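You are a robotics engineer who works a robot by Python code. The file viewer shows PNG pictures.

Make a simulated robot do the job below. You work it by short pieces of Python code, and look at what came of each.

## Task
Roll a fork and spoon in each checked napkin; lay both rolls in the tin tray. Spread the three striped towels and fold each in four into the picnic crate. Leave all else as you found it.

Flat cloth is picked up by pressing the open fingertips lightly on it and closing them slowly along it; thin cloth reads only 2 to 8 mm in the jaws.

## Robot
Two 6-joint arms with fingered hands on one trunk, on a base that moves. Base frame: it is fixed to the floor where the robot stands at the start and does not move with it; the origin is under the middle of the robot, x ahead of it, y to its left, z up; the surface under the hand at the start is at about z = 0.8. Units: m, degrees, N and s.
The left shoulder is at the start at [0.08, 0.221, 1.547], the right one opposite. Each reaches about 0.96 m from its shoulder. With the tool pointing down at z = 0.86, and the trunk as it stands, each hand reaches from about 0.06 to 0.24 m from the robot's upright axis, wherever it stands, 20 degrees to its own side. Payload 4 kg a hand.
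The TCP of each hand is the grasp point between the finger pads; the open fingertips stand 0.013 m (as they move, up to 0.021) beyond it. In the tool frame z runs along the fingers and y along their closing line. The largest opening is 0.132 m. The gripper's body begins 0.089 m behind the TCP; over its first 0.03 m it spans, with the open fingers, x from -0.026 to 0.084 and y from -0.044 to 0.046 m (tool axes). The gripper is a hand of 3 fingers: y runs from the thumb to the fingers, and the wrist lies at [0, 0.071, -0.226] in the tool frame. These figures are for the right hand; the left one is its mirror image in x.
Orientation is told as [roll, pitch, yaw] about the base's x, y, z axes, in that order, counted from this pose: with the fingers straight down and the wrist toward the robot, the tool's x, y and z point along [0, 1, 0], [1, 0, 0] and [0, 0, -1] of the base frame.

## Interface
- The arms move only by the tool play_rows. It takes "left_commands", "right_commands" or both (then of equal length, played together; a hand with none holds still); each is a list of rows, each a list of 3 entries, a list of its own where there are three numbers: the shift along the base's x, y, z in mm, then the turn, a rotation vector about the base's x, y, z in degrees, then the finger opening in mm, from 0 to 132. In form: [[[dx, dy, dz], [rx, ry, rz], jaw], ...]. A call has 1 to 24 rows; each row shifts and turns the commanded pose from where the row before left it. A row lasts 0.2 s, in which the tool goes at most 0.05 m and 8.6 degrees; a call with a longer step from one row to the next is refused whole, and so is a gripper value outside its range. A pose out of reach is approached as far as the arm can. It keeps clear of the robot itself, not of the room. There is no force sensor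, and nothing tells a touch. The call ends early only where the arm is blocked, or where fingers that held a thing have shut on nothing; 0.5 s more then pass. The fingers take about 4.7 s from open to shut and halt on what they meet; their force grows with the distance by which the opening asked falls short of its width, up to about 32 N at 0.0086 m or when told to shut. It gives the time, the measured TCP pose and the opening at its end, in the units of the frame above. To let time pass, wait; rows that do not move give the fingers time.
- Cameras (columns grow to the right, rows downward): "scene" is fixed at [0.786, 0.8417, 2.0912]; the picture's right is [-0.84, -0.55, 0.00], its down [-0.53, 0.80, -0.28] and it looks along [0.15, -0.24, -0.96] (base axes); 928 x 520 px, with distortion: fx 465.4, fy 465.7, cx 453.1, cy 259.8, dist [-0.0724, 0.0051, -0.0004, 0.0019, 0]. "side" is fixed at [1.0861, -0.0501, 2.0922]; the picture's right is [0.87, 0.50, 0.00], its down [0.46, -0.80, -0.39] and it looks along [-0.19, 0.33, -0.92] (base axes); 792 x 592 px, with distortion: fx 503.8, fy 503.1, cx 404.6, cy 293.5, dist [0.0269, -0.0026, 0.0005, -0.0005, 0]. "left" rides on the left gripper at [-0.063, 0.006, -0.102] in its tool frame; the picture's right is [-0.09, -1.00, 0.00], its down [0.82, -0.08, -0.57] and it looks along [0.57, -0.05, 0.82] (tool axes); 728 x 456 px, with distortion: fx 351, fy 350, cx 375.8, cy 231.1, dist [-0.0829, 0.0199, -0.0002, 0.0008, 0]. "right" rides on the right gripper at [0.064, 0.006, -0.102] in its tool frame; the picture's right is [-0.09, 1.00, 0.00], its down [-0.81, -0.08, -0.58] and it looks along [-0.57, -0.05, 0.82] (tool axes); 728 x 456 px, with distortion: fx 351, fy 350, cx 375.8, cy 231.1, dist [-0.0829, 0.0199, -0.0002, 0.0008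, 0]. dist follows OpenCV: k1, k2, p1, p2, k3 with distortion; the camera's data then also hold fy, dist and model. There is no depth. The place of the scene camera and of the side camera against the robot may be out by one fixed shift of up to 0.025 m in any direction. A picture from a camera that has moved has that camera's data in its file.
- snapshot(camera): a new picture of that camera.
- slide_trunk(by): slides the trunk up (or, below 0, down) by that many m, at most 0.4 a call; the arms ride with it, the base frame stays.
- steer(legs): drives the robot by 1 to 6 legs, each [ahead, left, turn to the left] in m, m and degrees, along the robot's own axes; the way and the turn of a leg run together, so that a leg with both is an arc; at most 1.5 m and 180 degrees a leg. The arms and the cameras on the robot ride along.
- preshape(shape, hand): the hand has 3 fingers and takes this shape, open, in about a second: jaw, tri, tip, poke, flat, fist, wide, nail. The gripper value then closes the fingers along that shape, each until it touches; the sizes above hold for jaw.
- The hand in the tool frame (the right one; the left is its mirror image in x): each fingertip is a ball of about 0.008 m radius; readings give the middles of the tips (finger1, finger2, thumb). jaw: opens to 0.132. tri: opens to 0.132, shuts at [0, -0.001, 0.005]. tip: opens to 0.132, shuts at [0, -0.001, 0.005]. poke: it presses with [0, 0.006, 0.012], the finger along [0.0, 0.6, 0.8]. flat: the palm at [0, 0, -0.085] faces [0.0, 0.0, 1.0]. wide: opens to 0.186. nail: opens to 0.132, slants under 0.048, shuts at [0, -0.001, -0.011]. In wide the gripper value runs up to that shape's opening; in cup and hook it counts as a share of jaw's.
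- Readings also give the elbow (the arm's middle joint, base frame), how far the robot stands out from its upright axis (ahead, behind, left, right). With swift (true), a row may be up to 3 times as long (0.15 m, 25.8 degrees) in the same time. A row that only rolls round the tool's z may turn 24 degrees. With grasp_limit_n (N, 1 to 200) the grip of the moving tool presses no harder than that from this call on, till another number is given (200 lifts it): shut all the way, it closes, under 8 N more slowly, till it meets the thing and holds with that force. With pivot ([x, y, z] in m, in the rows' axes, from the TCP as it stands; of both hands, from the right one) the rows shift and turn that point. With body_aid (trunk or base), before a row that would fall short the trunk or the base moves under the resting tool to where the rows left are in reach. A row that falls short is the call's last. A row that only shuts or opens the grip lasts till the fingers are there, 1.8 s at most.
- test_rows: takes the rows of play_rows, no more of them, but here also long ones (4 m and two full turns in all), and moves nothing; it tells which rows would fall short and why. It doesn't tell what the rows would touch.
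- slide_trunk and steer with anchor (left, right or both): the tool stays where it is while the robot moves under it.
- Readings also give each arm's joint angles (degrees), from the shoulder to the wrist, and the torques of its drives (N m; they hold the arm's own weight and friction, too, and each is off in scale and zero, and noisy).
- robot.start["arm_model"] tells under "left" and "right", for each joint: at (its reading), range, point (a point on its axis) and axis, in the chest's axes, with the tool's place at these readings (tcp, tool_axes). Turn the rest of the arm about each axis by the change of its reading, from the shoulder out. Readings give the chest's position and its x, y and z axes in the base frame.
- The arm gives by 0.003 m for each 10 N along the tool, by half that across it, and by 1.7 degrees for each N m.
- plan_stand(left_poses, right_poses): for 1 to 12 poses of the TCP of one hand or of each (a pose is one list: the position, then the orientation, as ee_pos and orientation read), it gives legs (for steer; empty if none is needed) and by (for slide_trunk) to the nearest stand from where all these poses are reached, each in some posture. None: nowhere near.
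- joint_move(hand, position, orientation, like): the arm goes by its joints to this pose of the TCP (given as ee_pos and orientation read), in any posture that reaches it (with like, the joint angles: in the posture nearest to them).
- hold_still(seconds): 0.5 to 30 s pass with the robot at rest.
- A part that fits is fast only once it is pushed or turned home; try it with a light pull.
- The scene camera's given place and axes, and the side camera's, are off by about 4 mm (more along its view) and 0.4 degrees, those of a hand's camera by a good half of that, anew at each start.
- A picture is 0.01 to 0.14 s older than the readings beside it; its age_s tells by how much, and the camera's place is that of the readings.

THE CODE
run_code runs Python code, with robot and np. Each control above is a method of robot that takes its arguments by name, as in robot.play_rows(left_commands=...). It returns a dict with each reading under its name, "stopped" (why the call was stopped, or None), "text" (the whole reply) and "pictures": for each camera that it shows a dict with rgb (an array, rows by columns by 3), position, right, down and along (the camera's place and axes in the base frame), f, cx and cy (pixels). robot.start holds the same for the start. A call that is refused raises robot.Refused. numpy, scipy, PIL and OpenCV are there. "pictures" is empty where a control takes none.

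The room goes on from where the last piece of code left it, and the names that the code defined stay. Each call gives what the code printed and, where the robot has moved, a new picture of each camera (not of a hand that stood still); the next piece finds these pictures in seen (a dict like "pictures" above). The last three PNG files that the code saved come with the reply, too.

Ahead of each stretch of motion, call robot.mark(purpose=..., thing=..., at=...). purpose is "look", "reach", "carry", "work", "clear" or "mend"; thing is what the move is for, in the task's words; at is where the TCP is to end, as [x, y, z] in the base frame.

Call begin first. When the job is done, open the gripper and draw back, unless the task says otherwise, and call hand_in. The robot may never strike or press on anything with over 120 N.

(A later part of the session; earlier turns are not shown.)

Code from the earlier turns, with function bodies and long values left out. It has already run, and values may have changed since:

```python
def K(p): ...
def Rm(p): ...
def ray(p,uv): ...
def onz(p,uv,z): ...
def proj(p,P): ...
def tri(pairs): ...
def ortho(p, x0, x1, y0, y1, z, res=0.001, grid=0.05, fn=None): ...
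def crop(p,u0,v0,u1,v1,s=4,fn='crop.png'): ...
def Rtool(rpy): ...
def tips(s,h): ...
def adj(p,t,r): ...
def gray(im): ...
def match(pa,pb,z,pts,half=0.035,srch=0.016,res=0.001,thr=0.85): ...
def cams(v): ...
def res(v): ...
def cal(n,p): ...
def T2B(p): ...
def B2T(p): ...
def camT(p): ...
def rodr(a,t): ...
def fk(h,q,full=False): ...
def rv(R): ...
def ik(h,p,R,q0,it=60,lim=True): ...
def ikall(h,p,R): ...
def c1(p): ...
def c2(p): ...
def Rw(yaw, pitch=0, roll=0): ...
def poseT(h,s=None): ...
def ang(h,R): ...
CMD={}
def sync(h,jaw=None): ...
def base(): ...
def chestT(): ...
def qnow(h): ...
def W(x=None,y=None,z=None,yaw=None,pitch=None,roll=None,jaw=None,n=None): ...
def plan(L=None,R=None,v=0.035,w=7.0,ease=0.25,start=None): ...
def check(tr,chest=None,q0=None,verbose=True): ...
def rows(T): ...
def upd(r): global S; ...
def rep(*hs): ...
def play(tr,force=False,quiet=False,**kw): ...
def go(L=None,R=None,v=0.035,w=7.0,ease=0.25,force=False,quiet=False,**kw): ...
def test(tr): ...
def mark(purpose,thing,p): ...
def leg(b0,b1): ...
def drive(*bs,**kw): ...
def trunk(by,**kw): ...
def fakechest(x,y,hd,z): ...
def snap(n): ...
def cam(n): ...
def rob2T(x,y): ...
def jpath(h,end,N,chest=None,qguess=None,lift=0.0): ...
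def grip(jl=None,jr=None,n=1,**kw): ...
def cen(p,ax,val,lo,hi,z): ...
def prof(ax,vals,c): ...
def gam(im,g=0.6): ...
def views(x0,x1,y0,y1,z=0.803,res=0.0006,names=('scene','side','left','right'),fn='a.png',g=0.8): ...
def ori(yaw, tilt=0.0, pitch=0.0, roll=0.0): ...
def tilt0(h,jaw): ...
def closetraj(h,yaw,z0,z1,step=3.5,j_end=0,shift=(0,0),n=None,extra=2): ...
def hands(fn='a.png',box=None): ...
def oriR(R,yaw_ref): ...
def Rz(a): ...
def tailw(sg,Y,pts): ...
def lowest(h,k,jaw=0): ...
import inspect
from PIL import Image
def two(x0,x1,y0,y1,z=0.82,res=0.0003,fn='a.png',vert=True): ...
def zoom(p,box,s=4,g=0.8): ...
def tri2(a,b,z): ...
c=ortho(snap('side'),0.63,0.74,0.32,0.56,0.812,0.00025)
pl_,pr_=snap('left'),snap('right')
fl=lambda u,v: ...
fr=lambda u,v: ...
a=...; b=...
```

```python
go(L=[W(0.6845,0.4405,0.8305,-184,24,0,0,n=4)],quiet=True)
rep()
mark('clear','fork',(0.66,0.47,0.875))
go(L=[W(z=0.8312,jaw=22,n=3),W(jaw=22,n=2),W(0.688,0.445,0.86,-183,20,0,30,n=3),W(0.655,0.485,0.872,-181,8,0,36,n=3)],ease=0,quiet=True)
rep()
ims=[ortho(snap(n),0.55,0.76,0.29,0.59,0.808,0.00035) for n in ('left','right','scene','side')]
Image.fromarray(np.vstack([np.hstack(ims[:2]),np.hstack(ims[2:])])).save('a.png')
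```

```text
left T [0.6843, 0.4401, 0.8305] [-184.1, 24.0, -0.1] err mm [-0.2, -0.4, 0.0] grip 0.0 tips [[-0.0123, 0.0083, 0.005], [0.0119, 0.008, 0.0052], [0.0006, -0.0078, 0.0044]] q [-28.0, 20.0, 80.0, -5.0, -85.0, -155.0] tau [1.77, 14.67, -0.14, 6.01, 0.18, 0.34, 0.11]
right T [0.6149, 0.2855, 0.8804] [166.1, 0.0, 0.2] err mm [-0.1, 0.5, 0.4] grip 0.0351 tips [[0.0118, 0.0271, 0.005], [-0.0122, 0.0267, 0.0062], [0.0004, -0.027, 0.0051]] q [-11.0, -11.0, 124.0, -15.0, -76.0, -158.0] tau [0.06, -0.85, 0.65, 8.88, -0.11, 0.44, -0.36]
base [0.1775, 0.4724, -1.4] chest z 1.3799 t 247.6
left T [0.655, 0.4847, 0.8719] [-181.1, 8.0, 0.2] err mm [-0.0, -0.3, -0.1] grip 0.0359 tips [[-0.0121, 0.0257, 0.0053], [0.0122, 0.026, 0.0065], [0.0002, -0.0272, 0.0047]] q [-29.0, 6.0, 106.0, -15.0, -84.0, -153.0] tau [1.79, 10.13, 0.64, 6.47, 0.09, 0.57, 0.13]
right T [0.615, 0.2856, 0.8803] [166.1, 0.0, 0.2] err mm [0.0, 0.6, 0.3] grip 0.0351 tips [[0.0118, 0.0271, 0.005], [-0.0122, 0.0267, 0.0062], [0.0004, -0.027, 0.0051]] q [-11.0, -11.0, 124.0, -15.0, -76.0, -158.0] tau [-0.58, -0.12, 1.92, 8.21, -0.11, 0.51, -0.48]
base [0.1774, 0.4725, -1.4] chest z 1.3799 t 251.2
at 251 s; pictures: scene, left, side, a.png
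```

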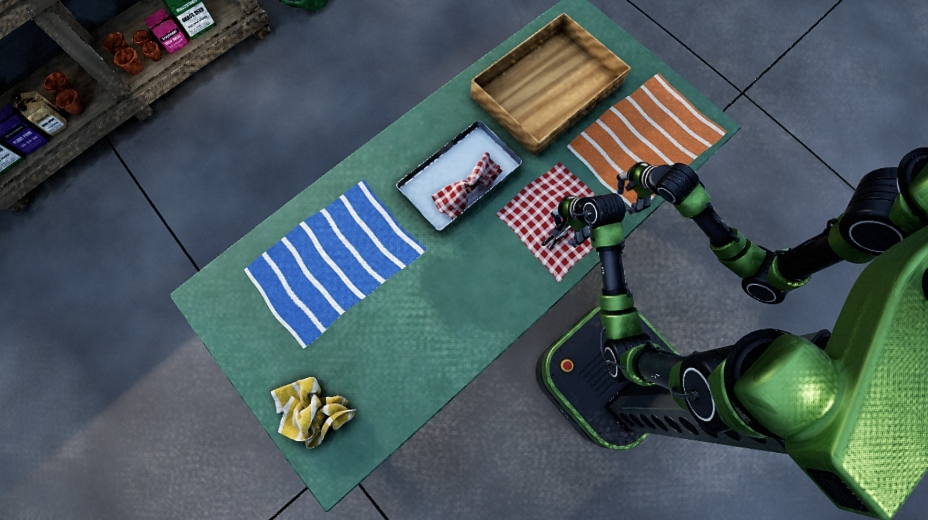

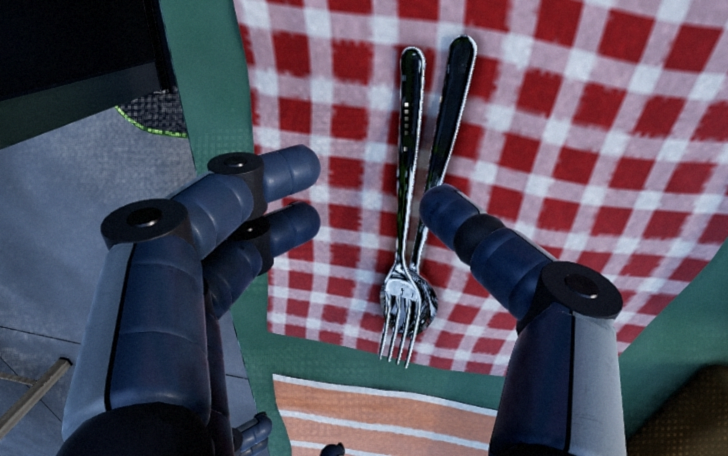

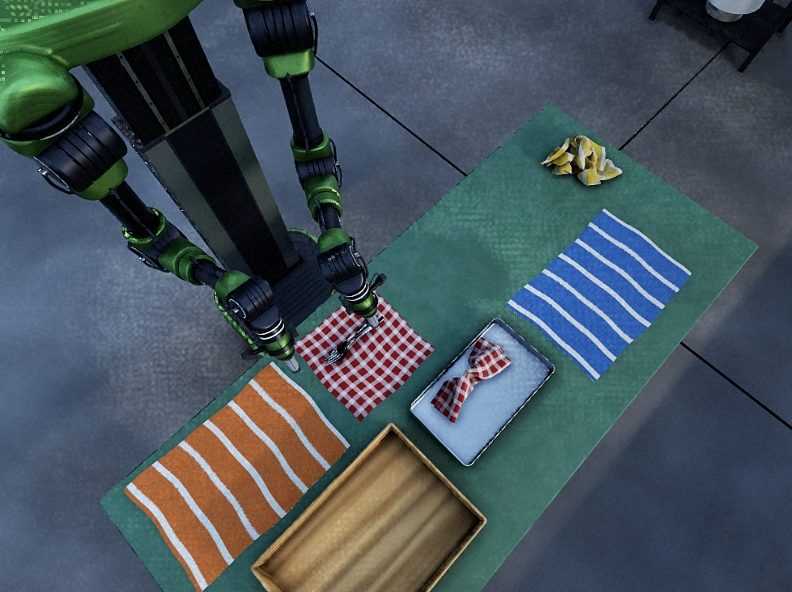

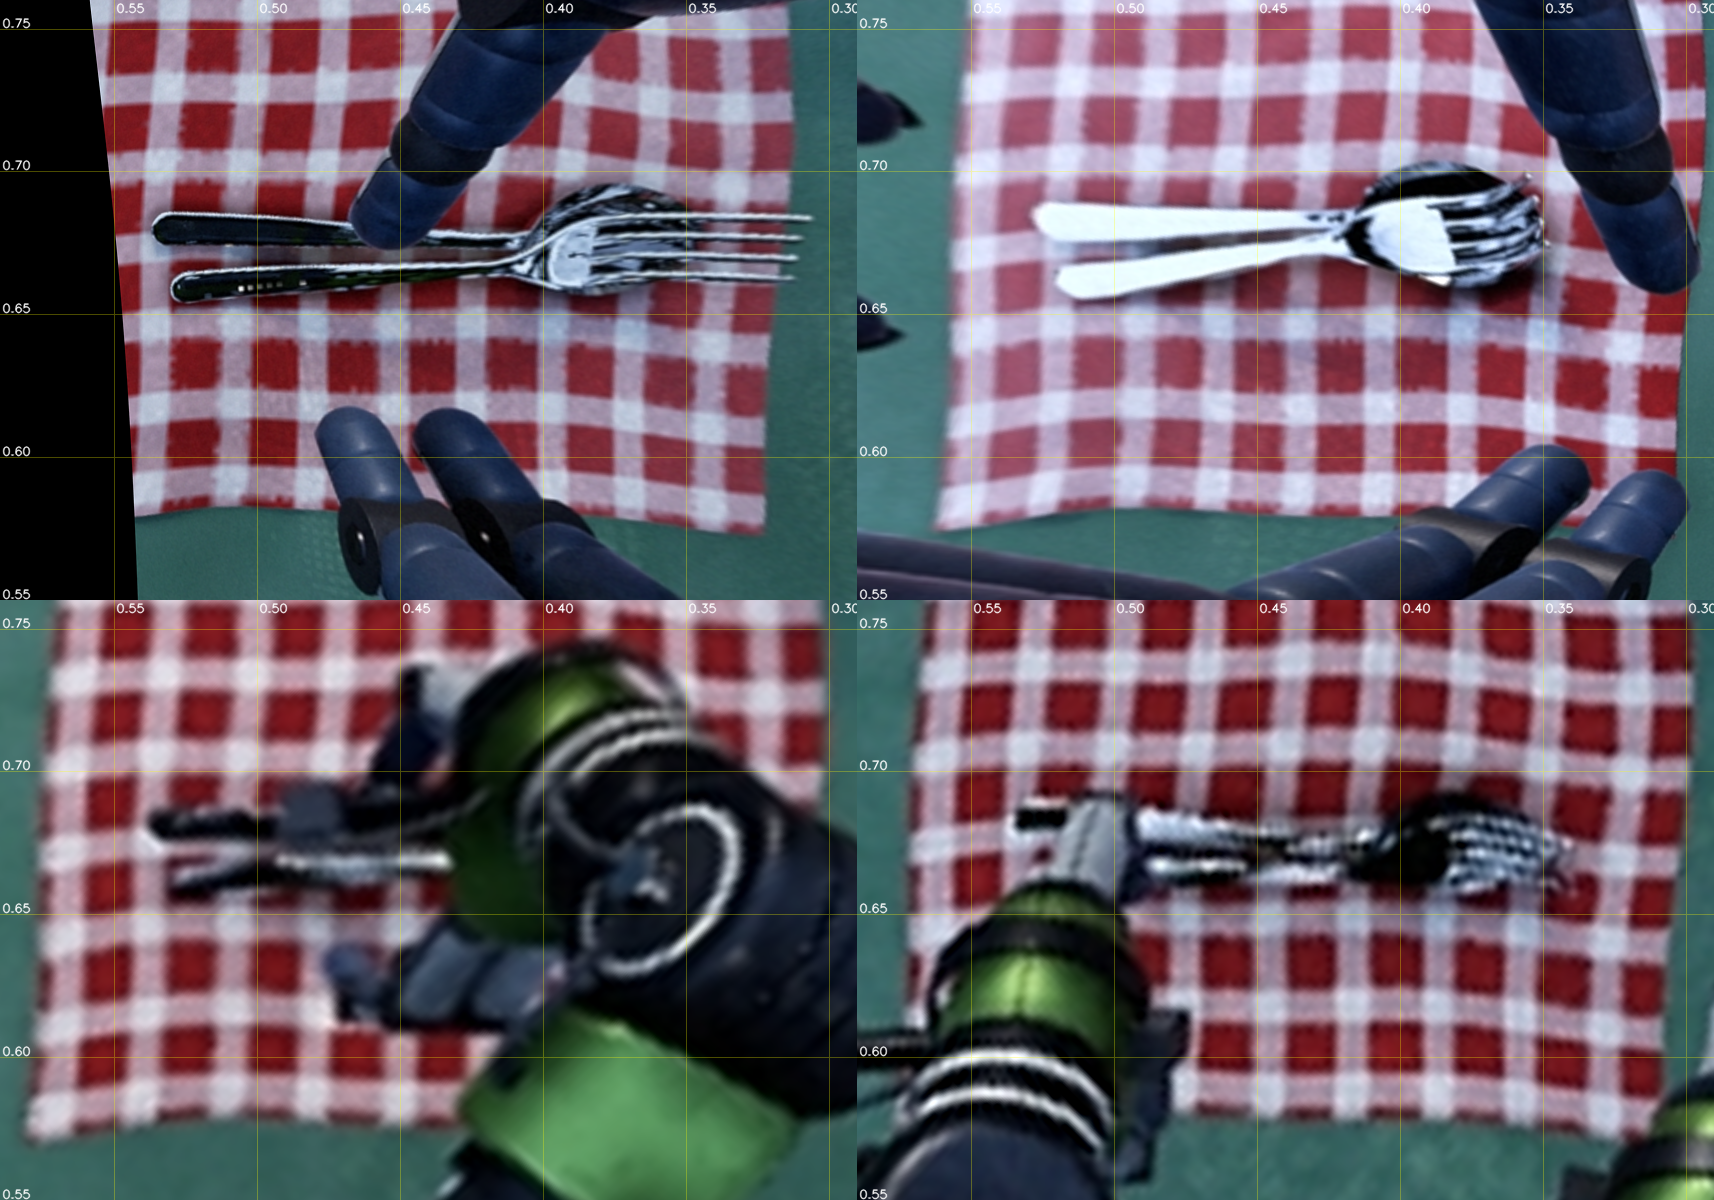

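```python
ims=[ortho(snap(n),0.49,0.62,0.28,0.60,0.800,0.00035) for n in ('left','right','scene','side')]
Image.fromarray(np.vstack([np.hstack(ims[:2]),np.hstack(ims[2:])])).save('a.png')
def tipoff(yaw,pitch,jaw,which='thumb',roll=0):
    R_=Rw(yaw,pitch,roll)
    v=np.array([0,-(jaw/2000+0.008),0.004]) if which=='thumb' else np.array([0,(jaw/2000+0.008),0.005])
    return R_@v
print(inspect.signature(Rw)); print(np.round(tipoff(180,-45,40),4),np.round(tipoff(180,-45,40,'f'),4))
def Wt(x,y,z,yaw,pitch,jaw,which='thumb',n=None,roll=0):
    p=np.array([x,y,z])-tipoff(yaw,pitch,jaw,which,roll); return W(p[0],p[1],p[2],yaw,pitch,roll,jaw,n)
def seq(y,yaw):
    return [Wt(0.612,y,0.835,yaw,12,46),Wt(0.609,y,0.8055,yaw,12,46),Wt(0.54,y,0.8055,yaw,12,46),Wt(0.545,y,0.815,yaw,-20,46),W(0.527,y,0.808,yaw,-45,0,46),
            W(0.545,y,0.85,yaw,-25,0,0),W(0.60,y,0.862,yaw,10,0,0),W(0.64,y,0.835,yaw,38,0,0),W(0.70,y,0.87,yaw,15,0,30),W(0.755,y,0.81,yaw,0,0,36),
            W(0.72,y,0.90,yaw,-10,0,0),W(0.62,y,0.89,yaw,-30,0,0),W(0.55,y,0.83,yaw,-40,0,0)]
for bx,by in ((0.1774,0.4725),(0.12,0.44),(0.08,0.44)):
    st={h:CMD[h].copy() for h in CMD}
    for h in st: st[h][1]+=by-0.4725; st[h][0]+=bx-0.1774
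    tr=plan(seq(0.507,-180),seq(0.369,180),start=st); print(bx,by)
    check(tr,chest=fakechest(bx,by,0,1.38))
```

```text
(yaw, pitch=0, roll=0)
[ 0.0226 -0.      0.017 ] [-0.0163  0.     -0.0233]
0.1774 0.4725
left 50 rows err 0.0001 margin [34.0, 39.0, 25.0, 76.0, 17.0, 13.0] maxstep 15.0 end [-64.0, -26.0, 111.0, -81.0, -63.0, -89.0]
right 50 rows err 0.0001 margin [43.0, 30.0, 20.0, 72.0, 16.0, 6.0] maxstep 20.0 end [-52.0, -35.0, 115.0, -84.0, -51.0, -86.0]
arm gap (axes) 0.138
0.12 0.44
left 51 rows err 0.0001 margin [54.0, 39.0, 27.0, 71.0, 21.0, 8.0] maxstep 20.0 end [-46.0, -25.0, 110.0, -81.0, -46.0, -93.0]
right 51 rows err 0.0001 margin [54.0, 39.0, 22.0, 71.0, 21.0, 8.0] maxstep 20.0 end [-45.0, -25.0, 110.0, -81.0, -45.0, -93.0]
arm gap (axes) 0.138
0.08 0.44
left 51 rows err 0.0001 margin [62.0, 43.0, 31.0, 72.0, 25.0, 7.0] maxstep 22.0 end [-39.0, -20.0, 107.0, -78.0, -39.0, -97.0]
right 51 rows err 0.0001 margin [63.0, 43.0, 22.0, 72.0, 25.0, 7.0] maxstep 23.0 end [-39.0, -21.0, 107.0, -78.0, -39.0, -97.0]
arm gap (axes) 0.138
at 251 s; pictures: a.png
```

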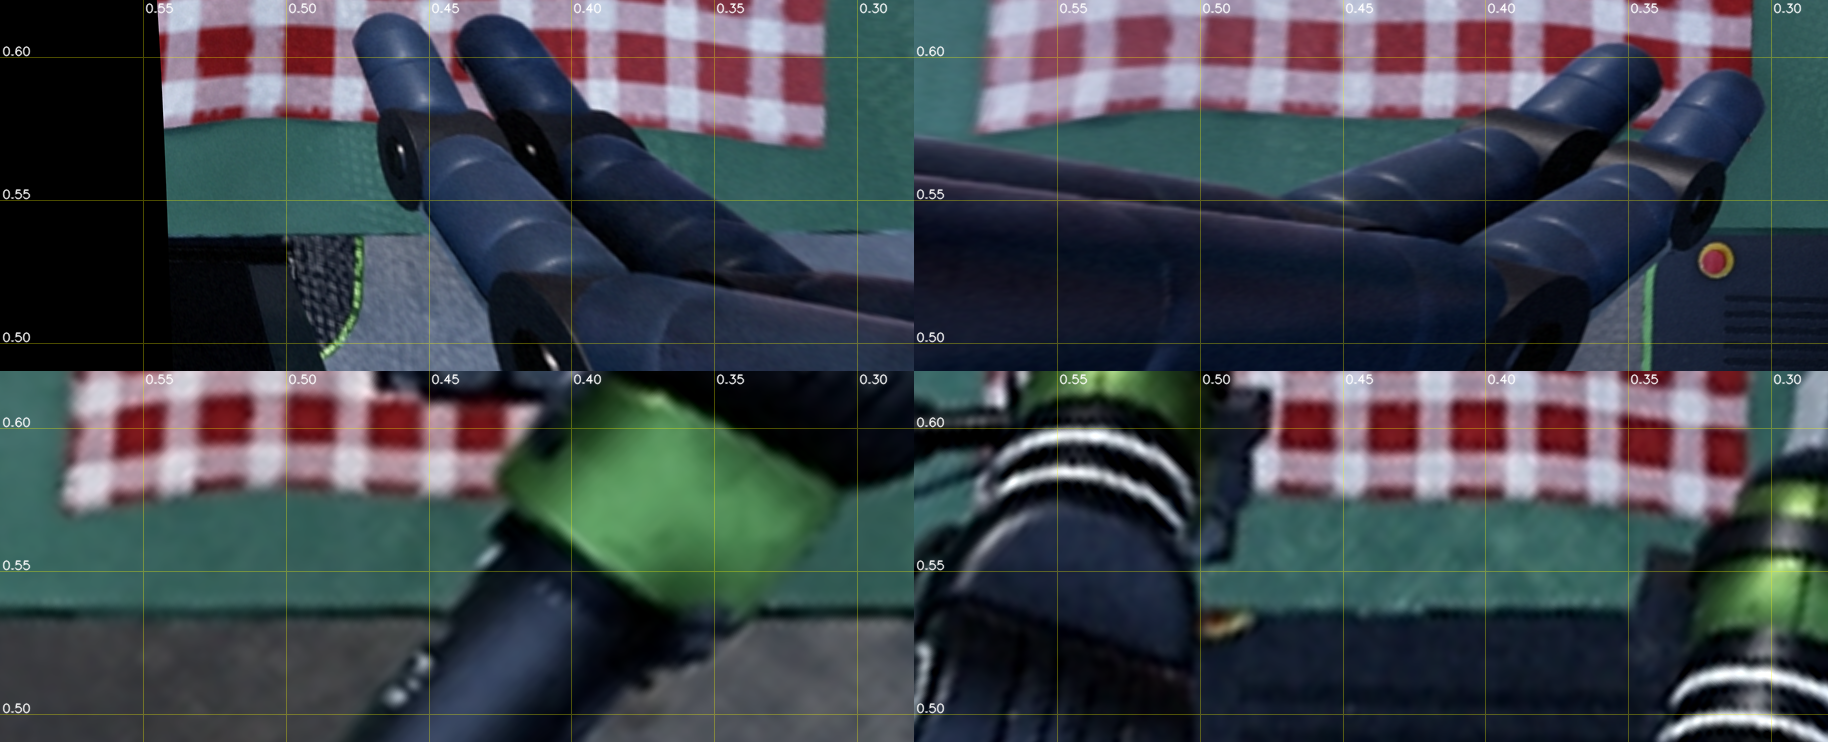

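```python
YL,YR=0.507,0.369
mark('reach','checked napkin (near edge)',(0.578,0.44,0.815))
def sq(y,yaw): return [Wt(0.611,y,0.838,yaw,8,46),Wt(0.607,y,0.816,yaw,8,46,n=2),Wt(0.607,y,0.8072,yaw,8,46,n=2)]
go(sq(YL,-180),sq(YR,180),v=0.028)
rep()
mark('work','checked napkin (slide its edge over the table edge)',(0.514,0.44,0.815))
go([Wt(0.543,YL,0.8072,-180,8,46,n=7)],[Wt(0.543,YR,0.8072,180,8,46,n=7)],quiet=True,ease=0.4)
rep()
ims=[ortho(snap(n),0.48,0.68,0.28,0.60,0.801,0.0004) for n in ('left','right','scene','side')]
Image.fromarray(np.vstack([np.hstack(ims[:2]),np.hstack(ims[2:])])).save('a.png')
```

```text
left 9 rows err 0.0001 margin [75.0, 59.0, 32.0, 147.0, 31.0, 19.0] maxstep 4.0 end [-32.0, -7.0, 111.0, -17.0, -77.0, -147.0]
right 9 rows err 0.0001 margin [83.0, 56.0, 24.0, 148.0, 35.0, 13.0] maxstep 5.0 end [-24.0, -10.0, 114.0, -12.0, -74.0, -157.0]
arm gap (axes) 0.138
left T [0.5767, 0.5072, 0.8183] [-180.2, 7.7, -0.1] err mm [-0.2, 0.2, 2.8] grip 0.0452 tips [[-0.0127, 0.0306, 0.0045], [0.0124, 0.0306, 0.0055], [-0.0003, -0.0318, 0.0037]] q [-33.0, -8.0, 112.0, -18.0, -77.0, -146.0] tau [0.98, 3.8, 0.11, 4.09, 0.22, 0.18, 0.24]
right T [0.5777, 0.3694, 0.8187] [180.0, 7.6, -0.1] err mm [0.8, 0.4, 3.2] grip 0.0441 tips [[0.0121, 0.031, 0.0053], [-0.0132, 0.0302, 0.0062], [0.0006, -0.0307, 0.0037]] q [-24.0, -11.0, 115.0, -12.0, -74.0, -157.0] tau [-0.72, -3.17, 1.1, 6.64, 0.07, 0.17, -0.32]
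base [0.1774, 0.4725, -1.4] chest z 1.3802 t 253.4
left T [0.5134, 0.5065, 0.8185] [-180.2, 7.5, -0.2] err mm [0.5, -0.5, 3.0] grip 0.0452 tips [[-0.0127, 0.0306, 0.0045], [0.0124, 0.0306, 0.0055], [-0.0003, -0.0318, 0.0037]] q [-40.0, -15.0, 119.0, -21.0, -79.0, -139.0] tau [0.85, 1.27, 0.17, 4.1, 0.2, -0.24, 0.16]
right T [0.5148, 0.3695, 0.8188] [180.0, 7.3, -0.0] err mm [1.9, 0.5, 3.3] grip 0.0445 tips [[0.0121, 0.031, 0.0053], [-0.0132, 0.0302, 0.0062], [0.0, -0.0323, 0.0039]] q [-30.0, -20.0, 122.0, -16.0, -74.0, -151.0] tau [-1.22, -5.8, 1.5, 5.34, 0.25, -0.3, -0.29]
base [0.1775, 0.4724, -1.4] chest z 1.38 t 255.6
at 256 s; pictures: scene, right, left, side, a.png
```

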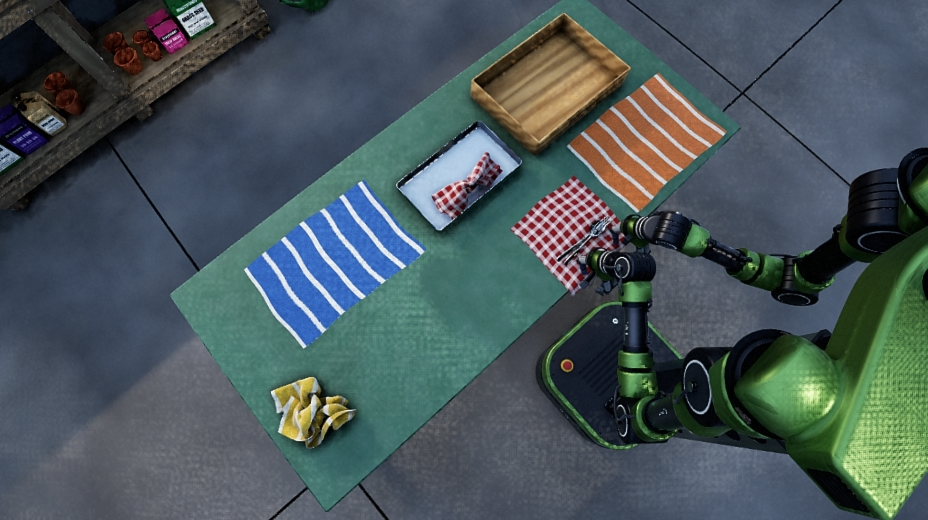

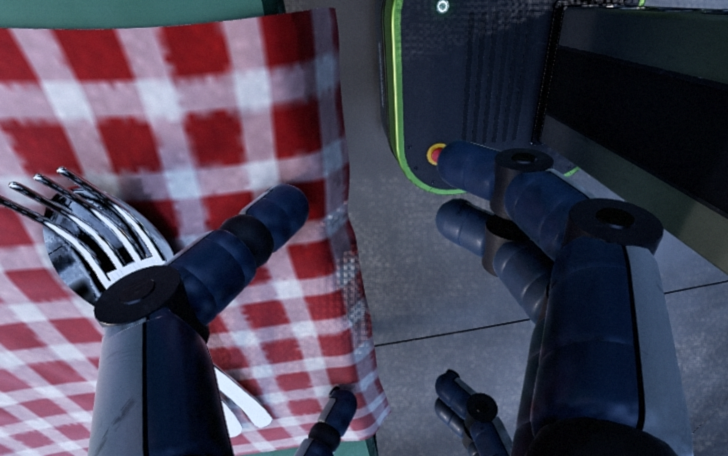

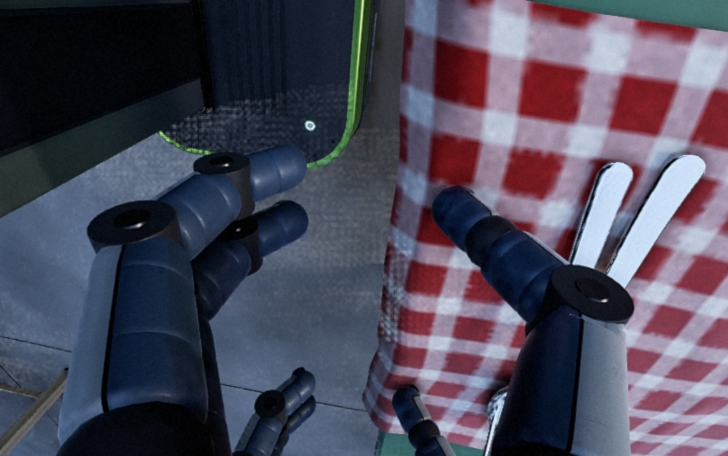

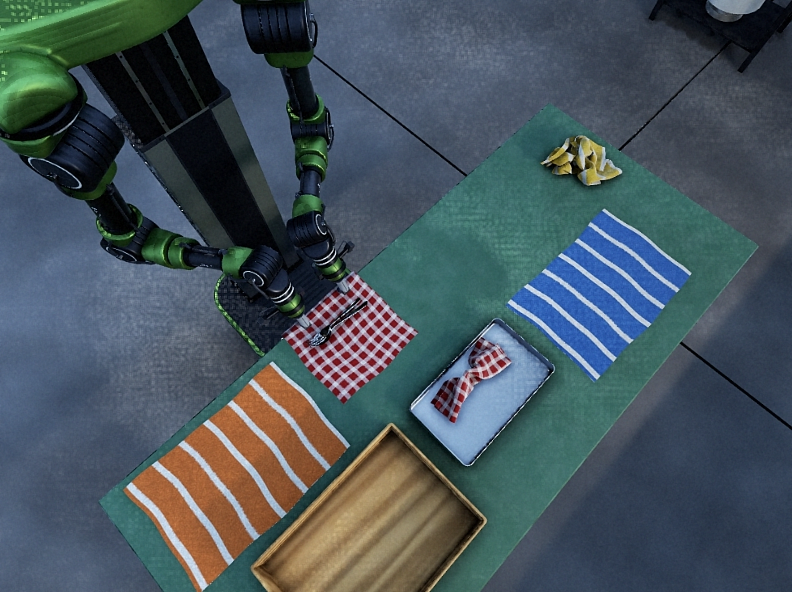

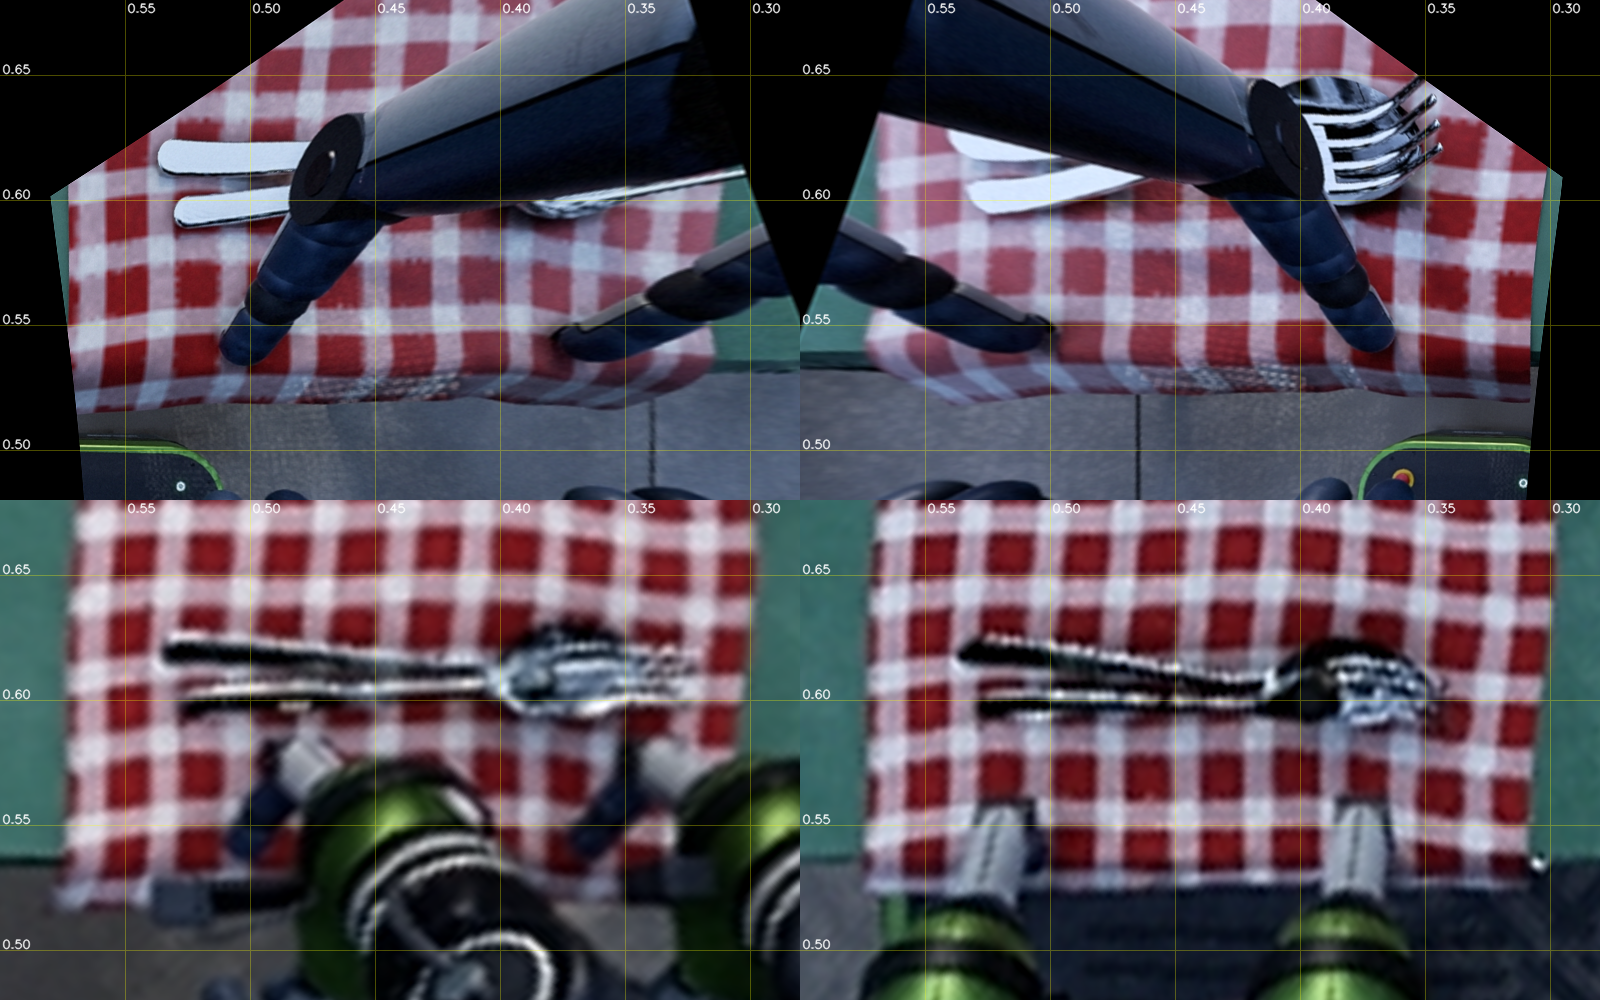

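```python
mark('reach','checked napkin (overhanging edge)',(0.526,0.44,0.808))
def sq(y,yaw): return [Wt(0.545,y,0.817,yaw,-4,46,n=2),Wt(0.548,y,0.816,yaw,-30,46,n=4),Wt(0.512,y,0.7715,yaw,-45,46,'f',n=3),Wt(0.5235,y,0.773,yaw,-45,46,'f',n=2)]
tr=plan(sq(YL,-180),sq(YR,180),ease=0.2)
for k in tr['left']:
    print(np.round(k[:3]+tipoff(k[3],k[4],k[6]),4),np.round(k[:3]+tipoff(k[3],k[4],k[6],'f'),4))
play(tr)
rep()
hands('h.png')
```

```text
[0.543  0.507  0.8072] [0.4815 0.507  0.8148]
[0.5434 0.507  0.8094] [0.4816 0.507  0.8148]
[0.5443 0.507  0.8143] [0.4823 0.507  0.8136]
[0.5452 0.507  0.8177] [0.4836 0.507  0.8108]
[0.546  0.507  0.8188] [0.4854 0.507  0.8053]
[0.5467 0.507  0.8181] [0.488 0.507 0.798]
[0.5473 0.507  0.8168] [0.4911 0.507  0.7905]
[0.548 0.507 0.816] [0.4947 0.507  0.7843]
[0.5491 0.507  0.816 ] [0.4994 0.507  0.779 ]
[0.551  0.507  0.8161] [0.5053 0.507  0.7742]
[0.5541 0.507  0.816 ] [0.5109 0.507  0.7716]
[0.5587 0.507  0.8162] [0.5156 0.507  0.7716]
[0.5643 0.507  0.8169] [0.5212 0.507  0.7724]
[0.5666 0.507  0.8175] [0.5235 0.507  0.773 ]
left 13 rows err 0.0001 margin [36.0, 39.0, 27.0, 74.0, 36.0, 32.0] maxstep 9.0 end [-67.0, -25.0, 102.0, -90.0, -68.0, -77.0]
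right 13 rows err 0.0001 margin [46.0, 31.0, 23.0, 68.0, 41.0, 20.0] maxstep 12.0 end [-57.0, -33.0, 106.0, -96.0, -55.0, -73.0]
arm gap (axes) 0.138
left T [0.5412, 0.5072, 0.799] [-180.0, -44.9, -0.0] err mm [-0.7, 0.2, 0.5] grip 0.0452 tips [[-0.0127, 0.0306, 0.0045], [0.0124, 0.0306, 0.0055], [-0.0003, -0.0318, 0.0037]] q [-68.0, -26.0, 102.0, -90.0, -69.0, -78.0] tau [1.2, -0.47, 0.24, 6.03, -0.76, -0.06, 0.15]
right T [0.541, 0.3692, 0.7989] [179.8, -45.0, -0.1] err mm [-0.9, 0.2, 0.4] grip 0.0445 tips [[0.0121, 0.031, 0.0053], [-0.0132, 0.0302, 0.0062], [0.0, -0.0323, 0.0039]] q [-58.0, -33.0, 106.0, -95.0, -57.0, -73.0] tau [0.47, -5.88, 0.88, 8.8, -0.55, 0.07, -0.29]
base [0.1774, 0.4724, -1.4] chest z 1.3799 t 259.2
at 259 s; pictures: scene, right, left, side, h.png
```

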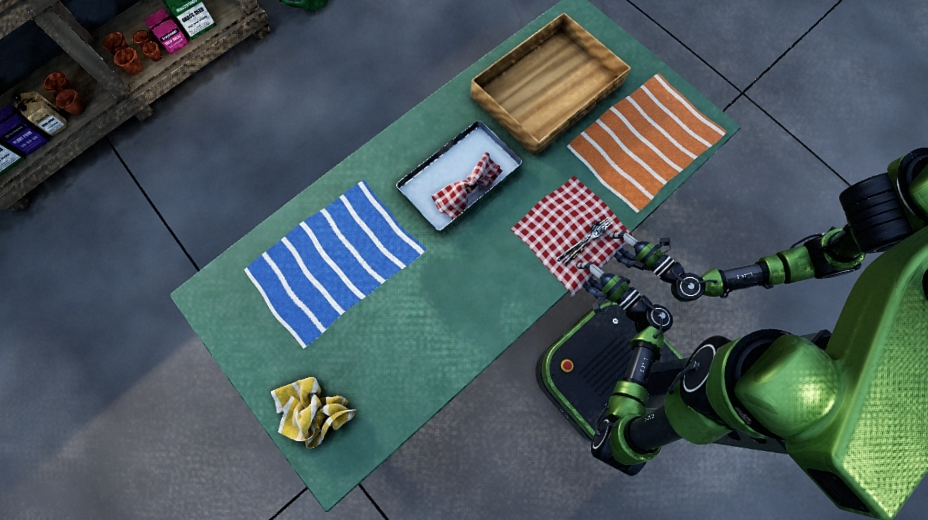

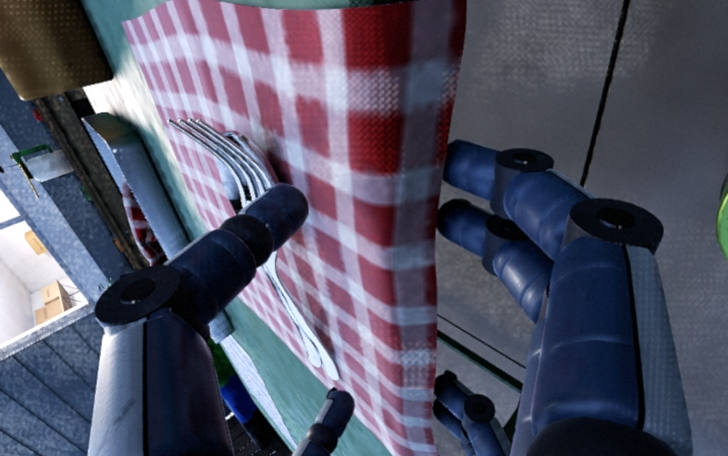

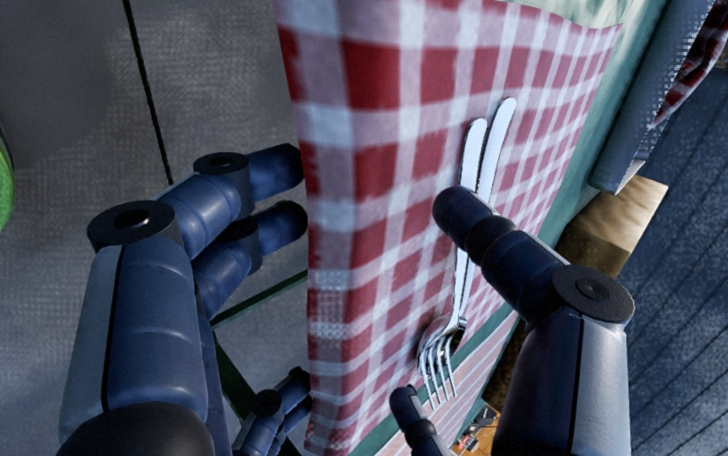

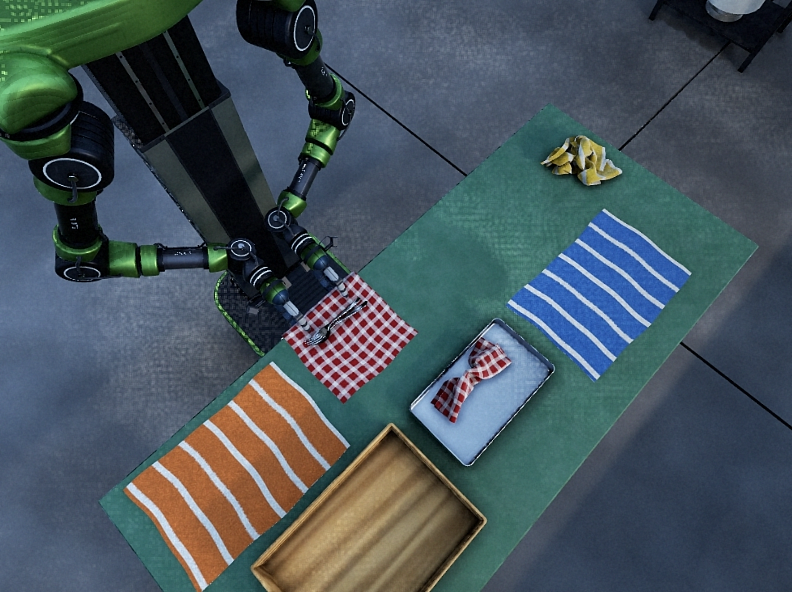

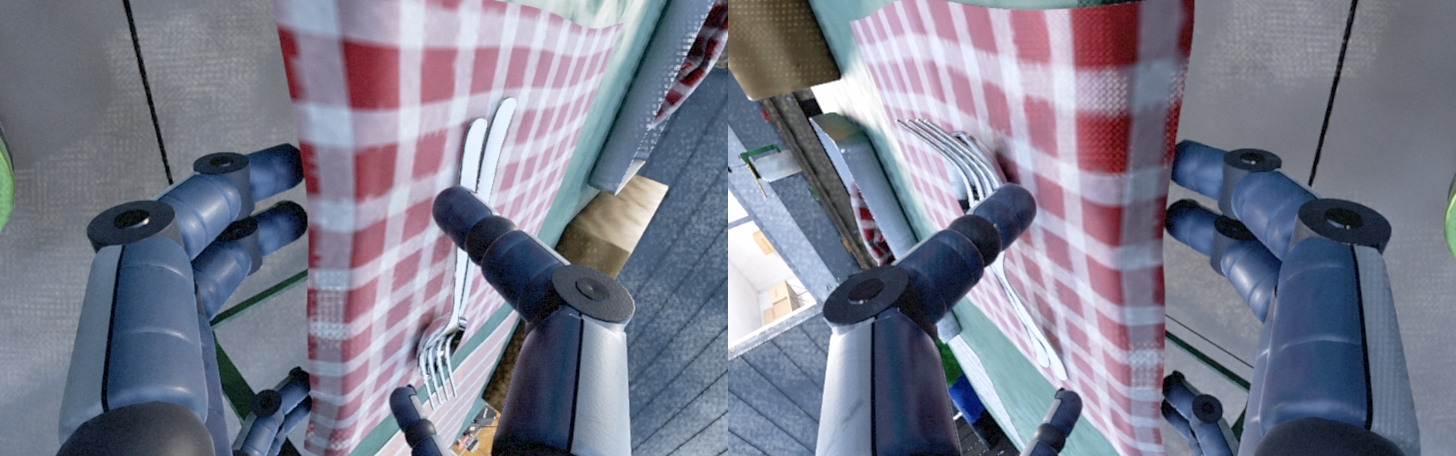

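```python
def sq(y,yaw): return [Wt(0.523,y,0.780,yaw,-45,46,'f',n=1),Wt(0.5175,y,0.7915,yaw,-45,46,'f',n=2)]
go(sq(YL,-180),sq(YR,180),quiet=True,ease=0.1)
hands('b.png')
def sq(y,yaw): return [W(0.530,y,0.8125,yaw,-45,0,24,n=3),W(0.526,y,0.8095,yaw,-45,0,0,n=4),W(jaw=0,n=2)]
go(sq(YL,-180),sq(YR,180),quiet=True,ease=0,grasp_limit_n=13)
rep()
hands('h.png')
```

```text
left T [0.5258, 0.5072, 0.8099] [-180.1, -44.9, -0.1] err mm [-0.2, 0.2, 0.4] grip 0.0 tips [[-0.0116, 0.0036, 0.0058], [0.0121, 0.0044, 0.0066], [-0.0007, -0.0072, 0.0049]] q [-73.0, -27.0, 105.0, -88.0, -73.0, -79.0] tau [2.75, -1.56, -0.53, 5.71, -0.72, -0.28, -0.01]
right T [0.526, 0.3694, 0.8098] [179.9, -45.0, 0.1] err mm [0.0, 0.4, 0.3] grip 0.0 tips [[0.0115, 0.0035, 0.0062], [-0.0118, 0.0041, 0.0072], [0.0006, -0.0072, 0.0055]] q [-64.0, -35.0, 109.0, -93.0, -62.0, -74.0] tau [-0.35, -7.0, 1.08, 9.73, -0.55, -0.19, -0.37]
base [0.1774, 0.4724, -1.4] chest z 1.3799 t 264.3
at 265 s; pictures: scene, right, left, side, b.png, h.png
```

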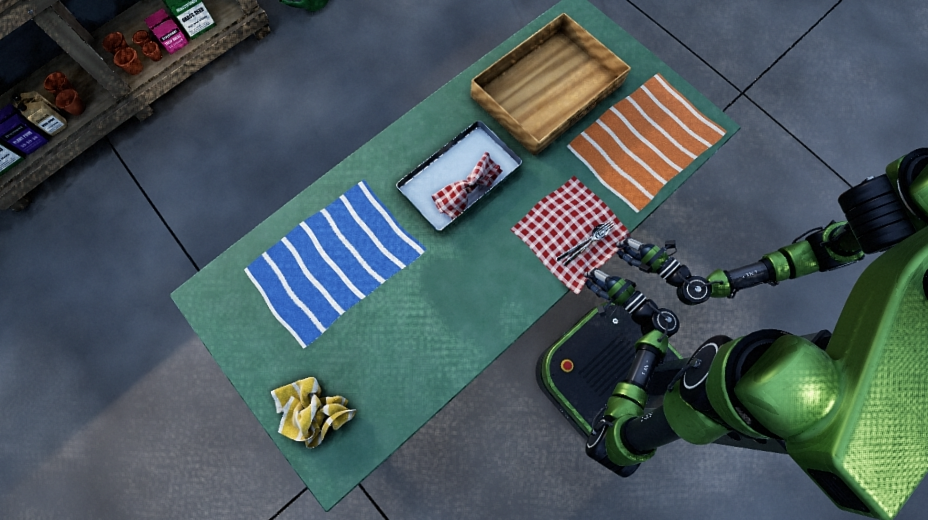

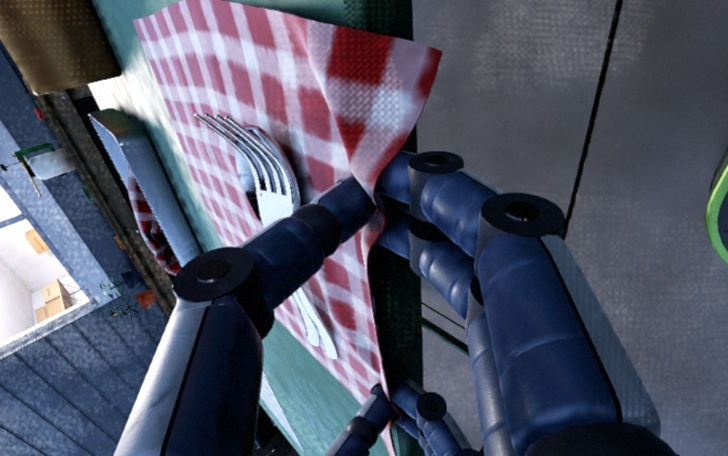

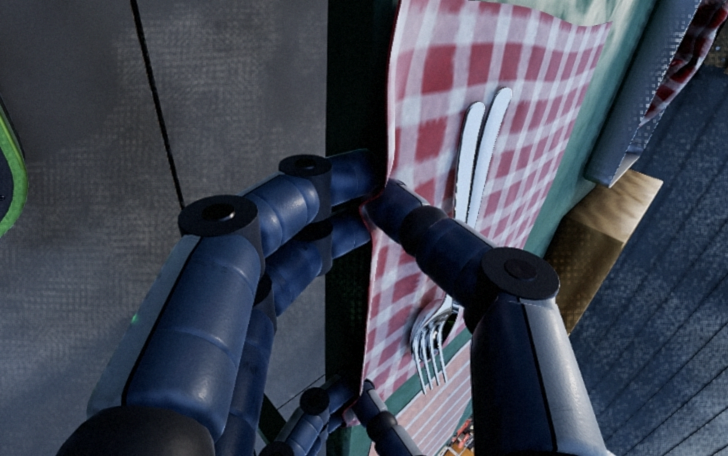

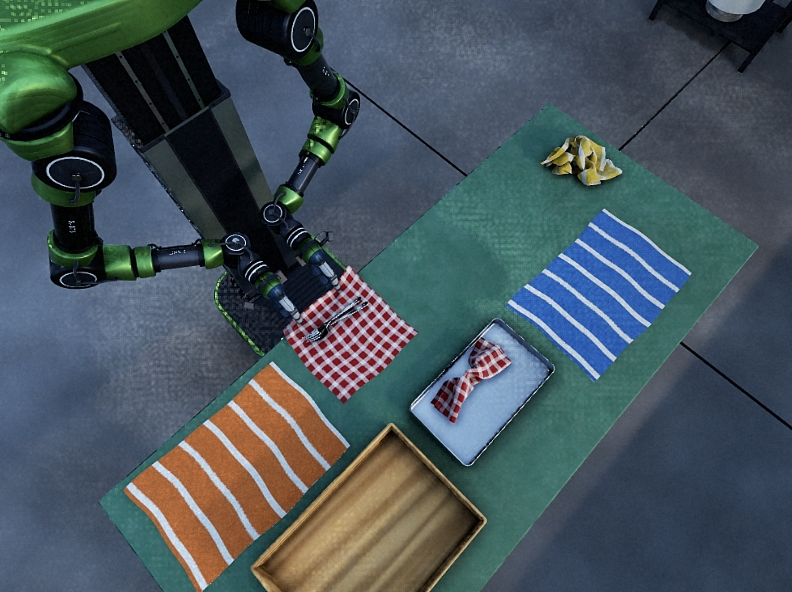

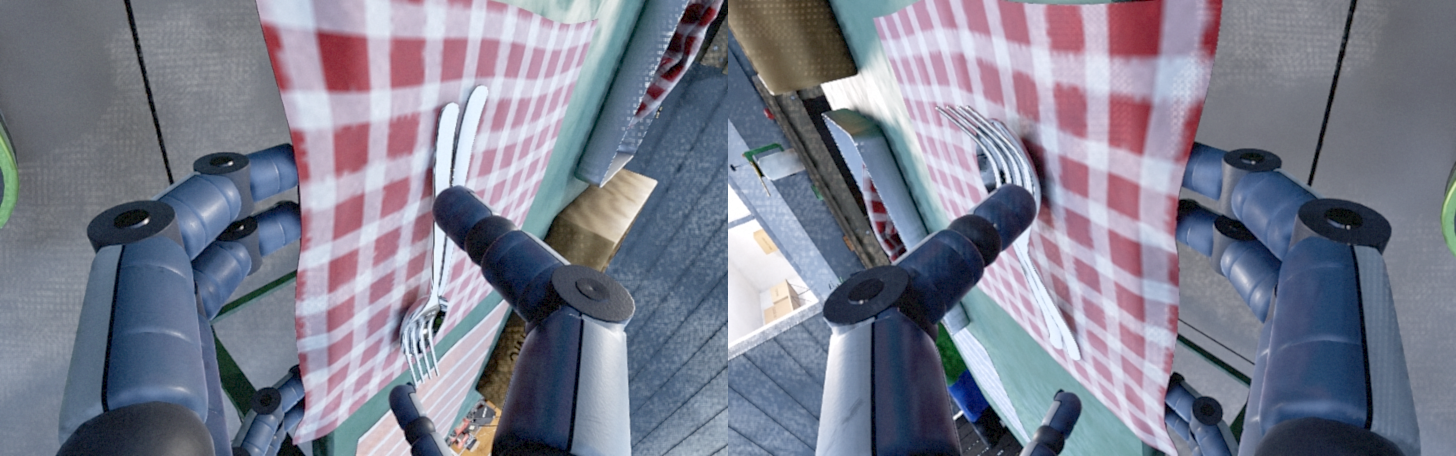

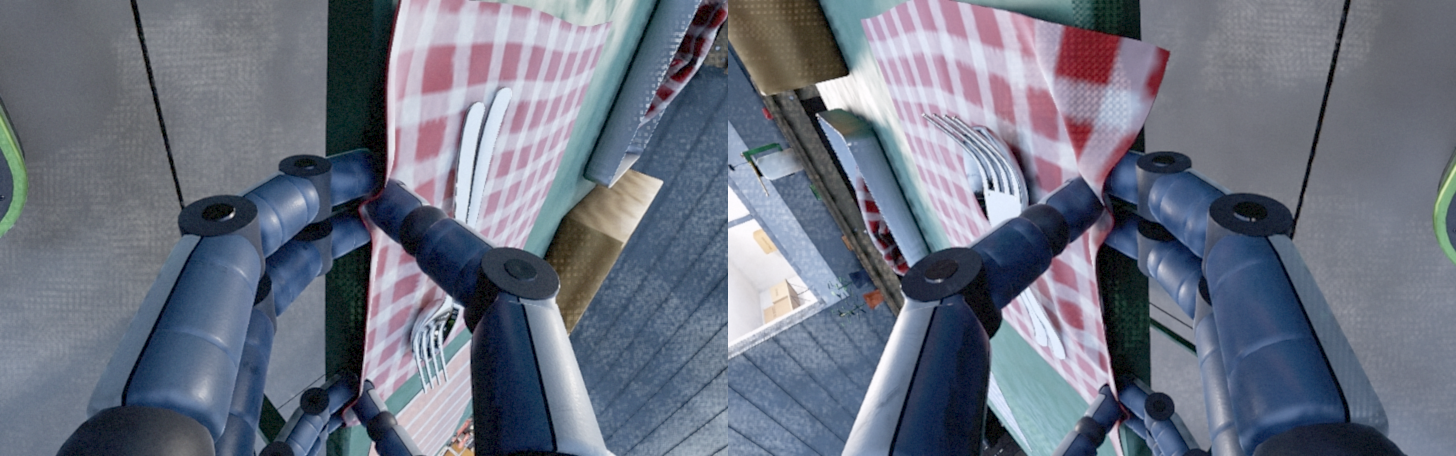

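```python
def Wc(x,y,z,yaw,pitch,jaw=0,n=None,roll=0):
    p=np.array([x,y,z])-Rw(yaw,pitch,roll)@np.array([0,0,0.005]); return W(p[0],p[1],p[2],yaw,pitch,roll,jaw,n)
mark('work','checked napkin (first flap over the cutlery)',(0.640,0.44,0.828))
L=[Wc(0.544,YL,0.833,-180,-32),Wc(0.573,YL,0.855,-180,-9),Wc(0.604,YL,0.856,-180,13),Wc(0.625,YL,0.843,-180,28),Wc(0.637,YL,0.821,-180,36)]
R=[Wc(0.544,YR,0.834,180,-32),Wc(0.573,YR,0.857,179,-9),Wc(0.604,YR,0.858,178,13),Wc(0.626,YR,0.847,177,28),Wc(0.637,YR,0.828,177,36)]
go(L,R,v=0.02,w=6.5)
rep()
hands('h.png')
two(0.53,0.72,0.28,0.60,0.815,0.0004,vert=False)
```

```text
left 15 rows err 0.0001 margin [35.0, 39.0, 25.0, 76.0, 19.0, 14.0] maxstep 11.0 end [-21.0, 17.0, 81.0, -1.0, -95.0, -158.0]
right 15 rows err 0.0001 margin [45.0, 31.0, 21.0, 71.0, 18.0, 9.0] maxstep 16.0 end [-16.0, 16.0, 85.0, -3.0, -97.0, -163.0]
arm gap (axes) 0.134
left T [0.6401, 0.5075, 0.8256] [-180.1, 36.2, 0.2] err mm [0.1, 0.5, 0.6] grip 0.0 tips [[-0.0116, 0.0036, 0.0058], [0.0121, 0.0044, 0.0066], [-0.0006, -0.0061, 0.0043]] q [-21.0, 16.0, 83.0, -2.0, -96.0, -158.0] tau [2.35, 13.2, -0.44, 4.75, -0.54, -0.05, -0.09]
right T [0.6398, 0.3698, 0.8322] [177.2, 36.4, -0.0] err mm [-0.1, 0.8, 0.2] grip 0.0 tips [[0.0115, 0.0035, 0.0062], [-0.0118, 0.0041, 0.0072], [0.0003, -0.0058, 0.0052]] q [-16.0, 15.0, 86.0, -3.0, -98.0, -163.0] tau [0.54, 5.3, 0.7, 9.55, -0.46, 0.07, -0.54]
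base [0.1775, 0.4724, -1.4] chest z 1.3799 t 268.7
at 271 s; pictures: scene, right, left, side, h.png, a.png
```

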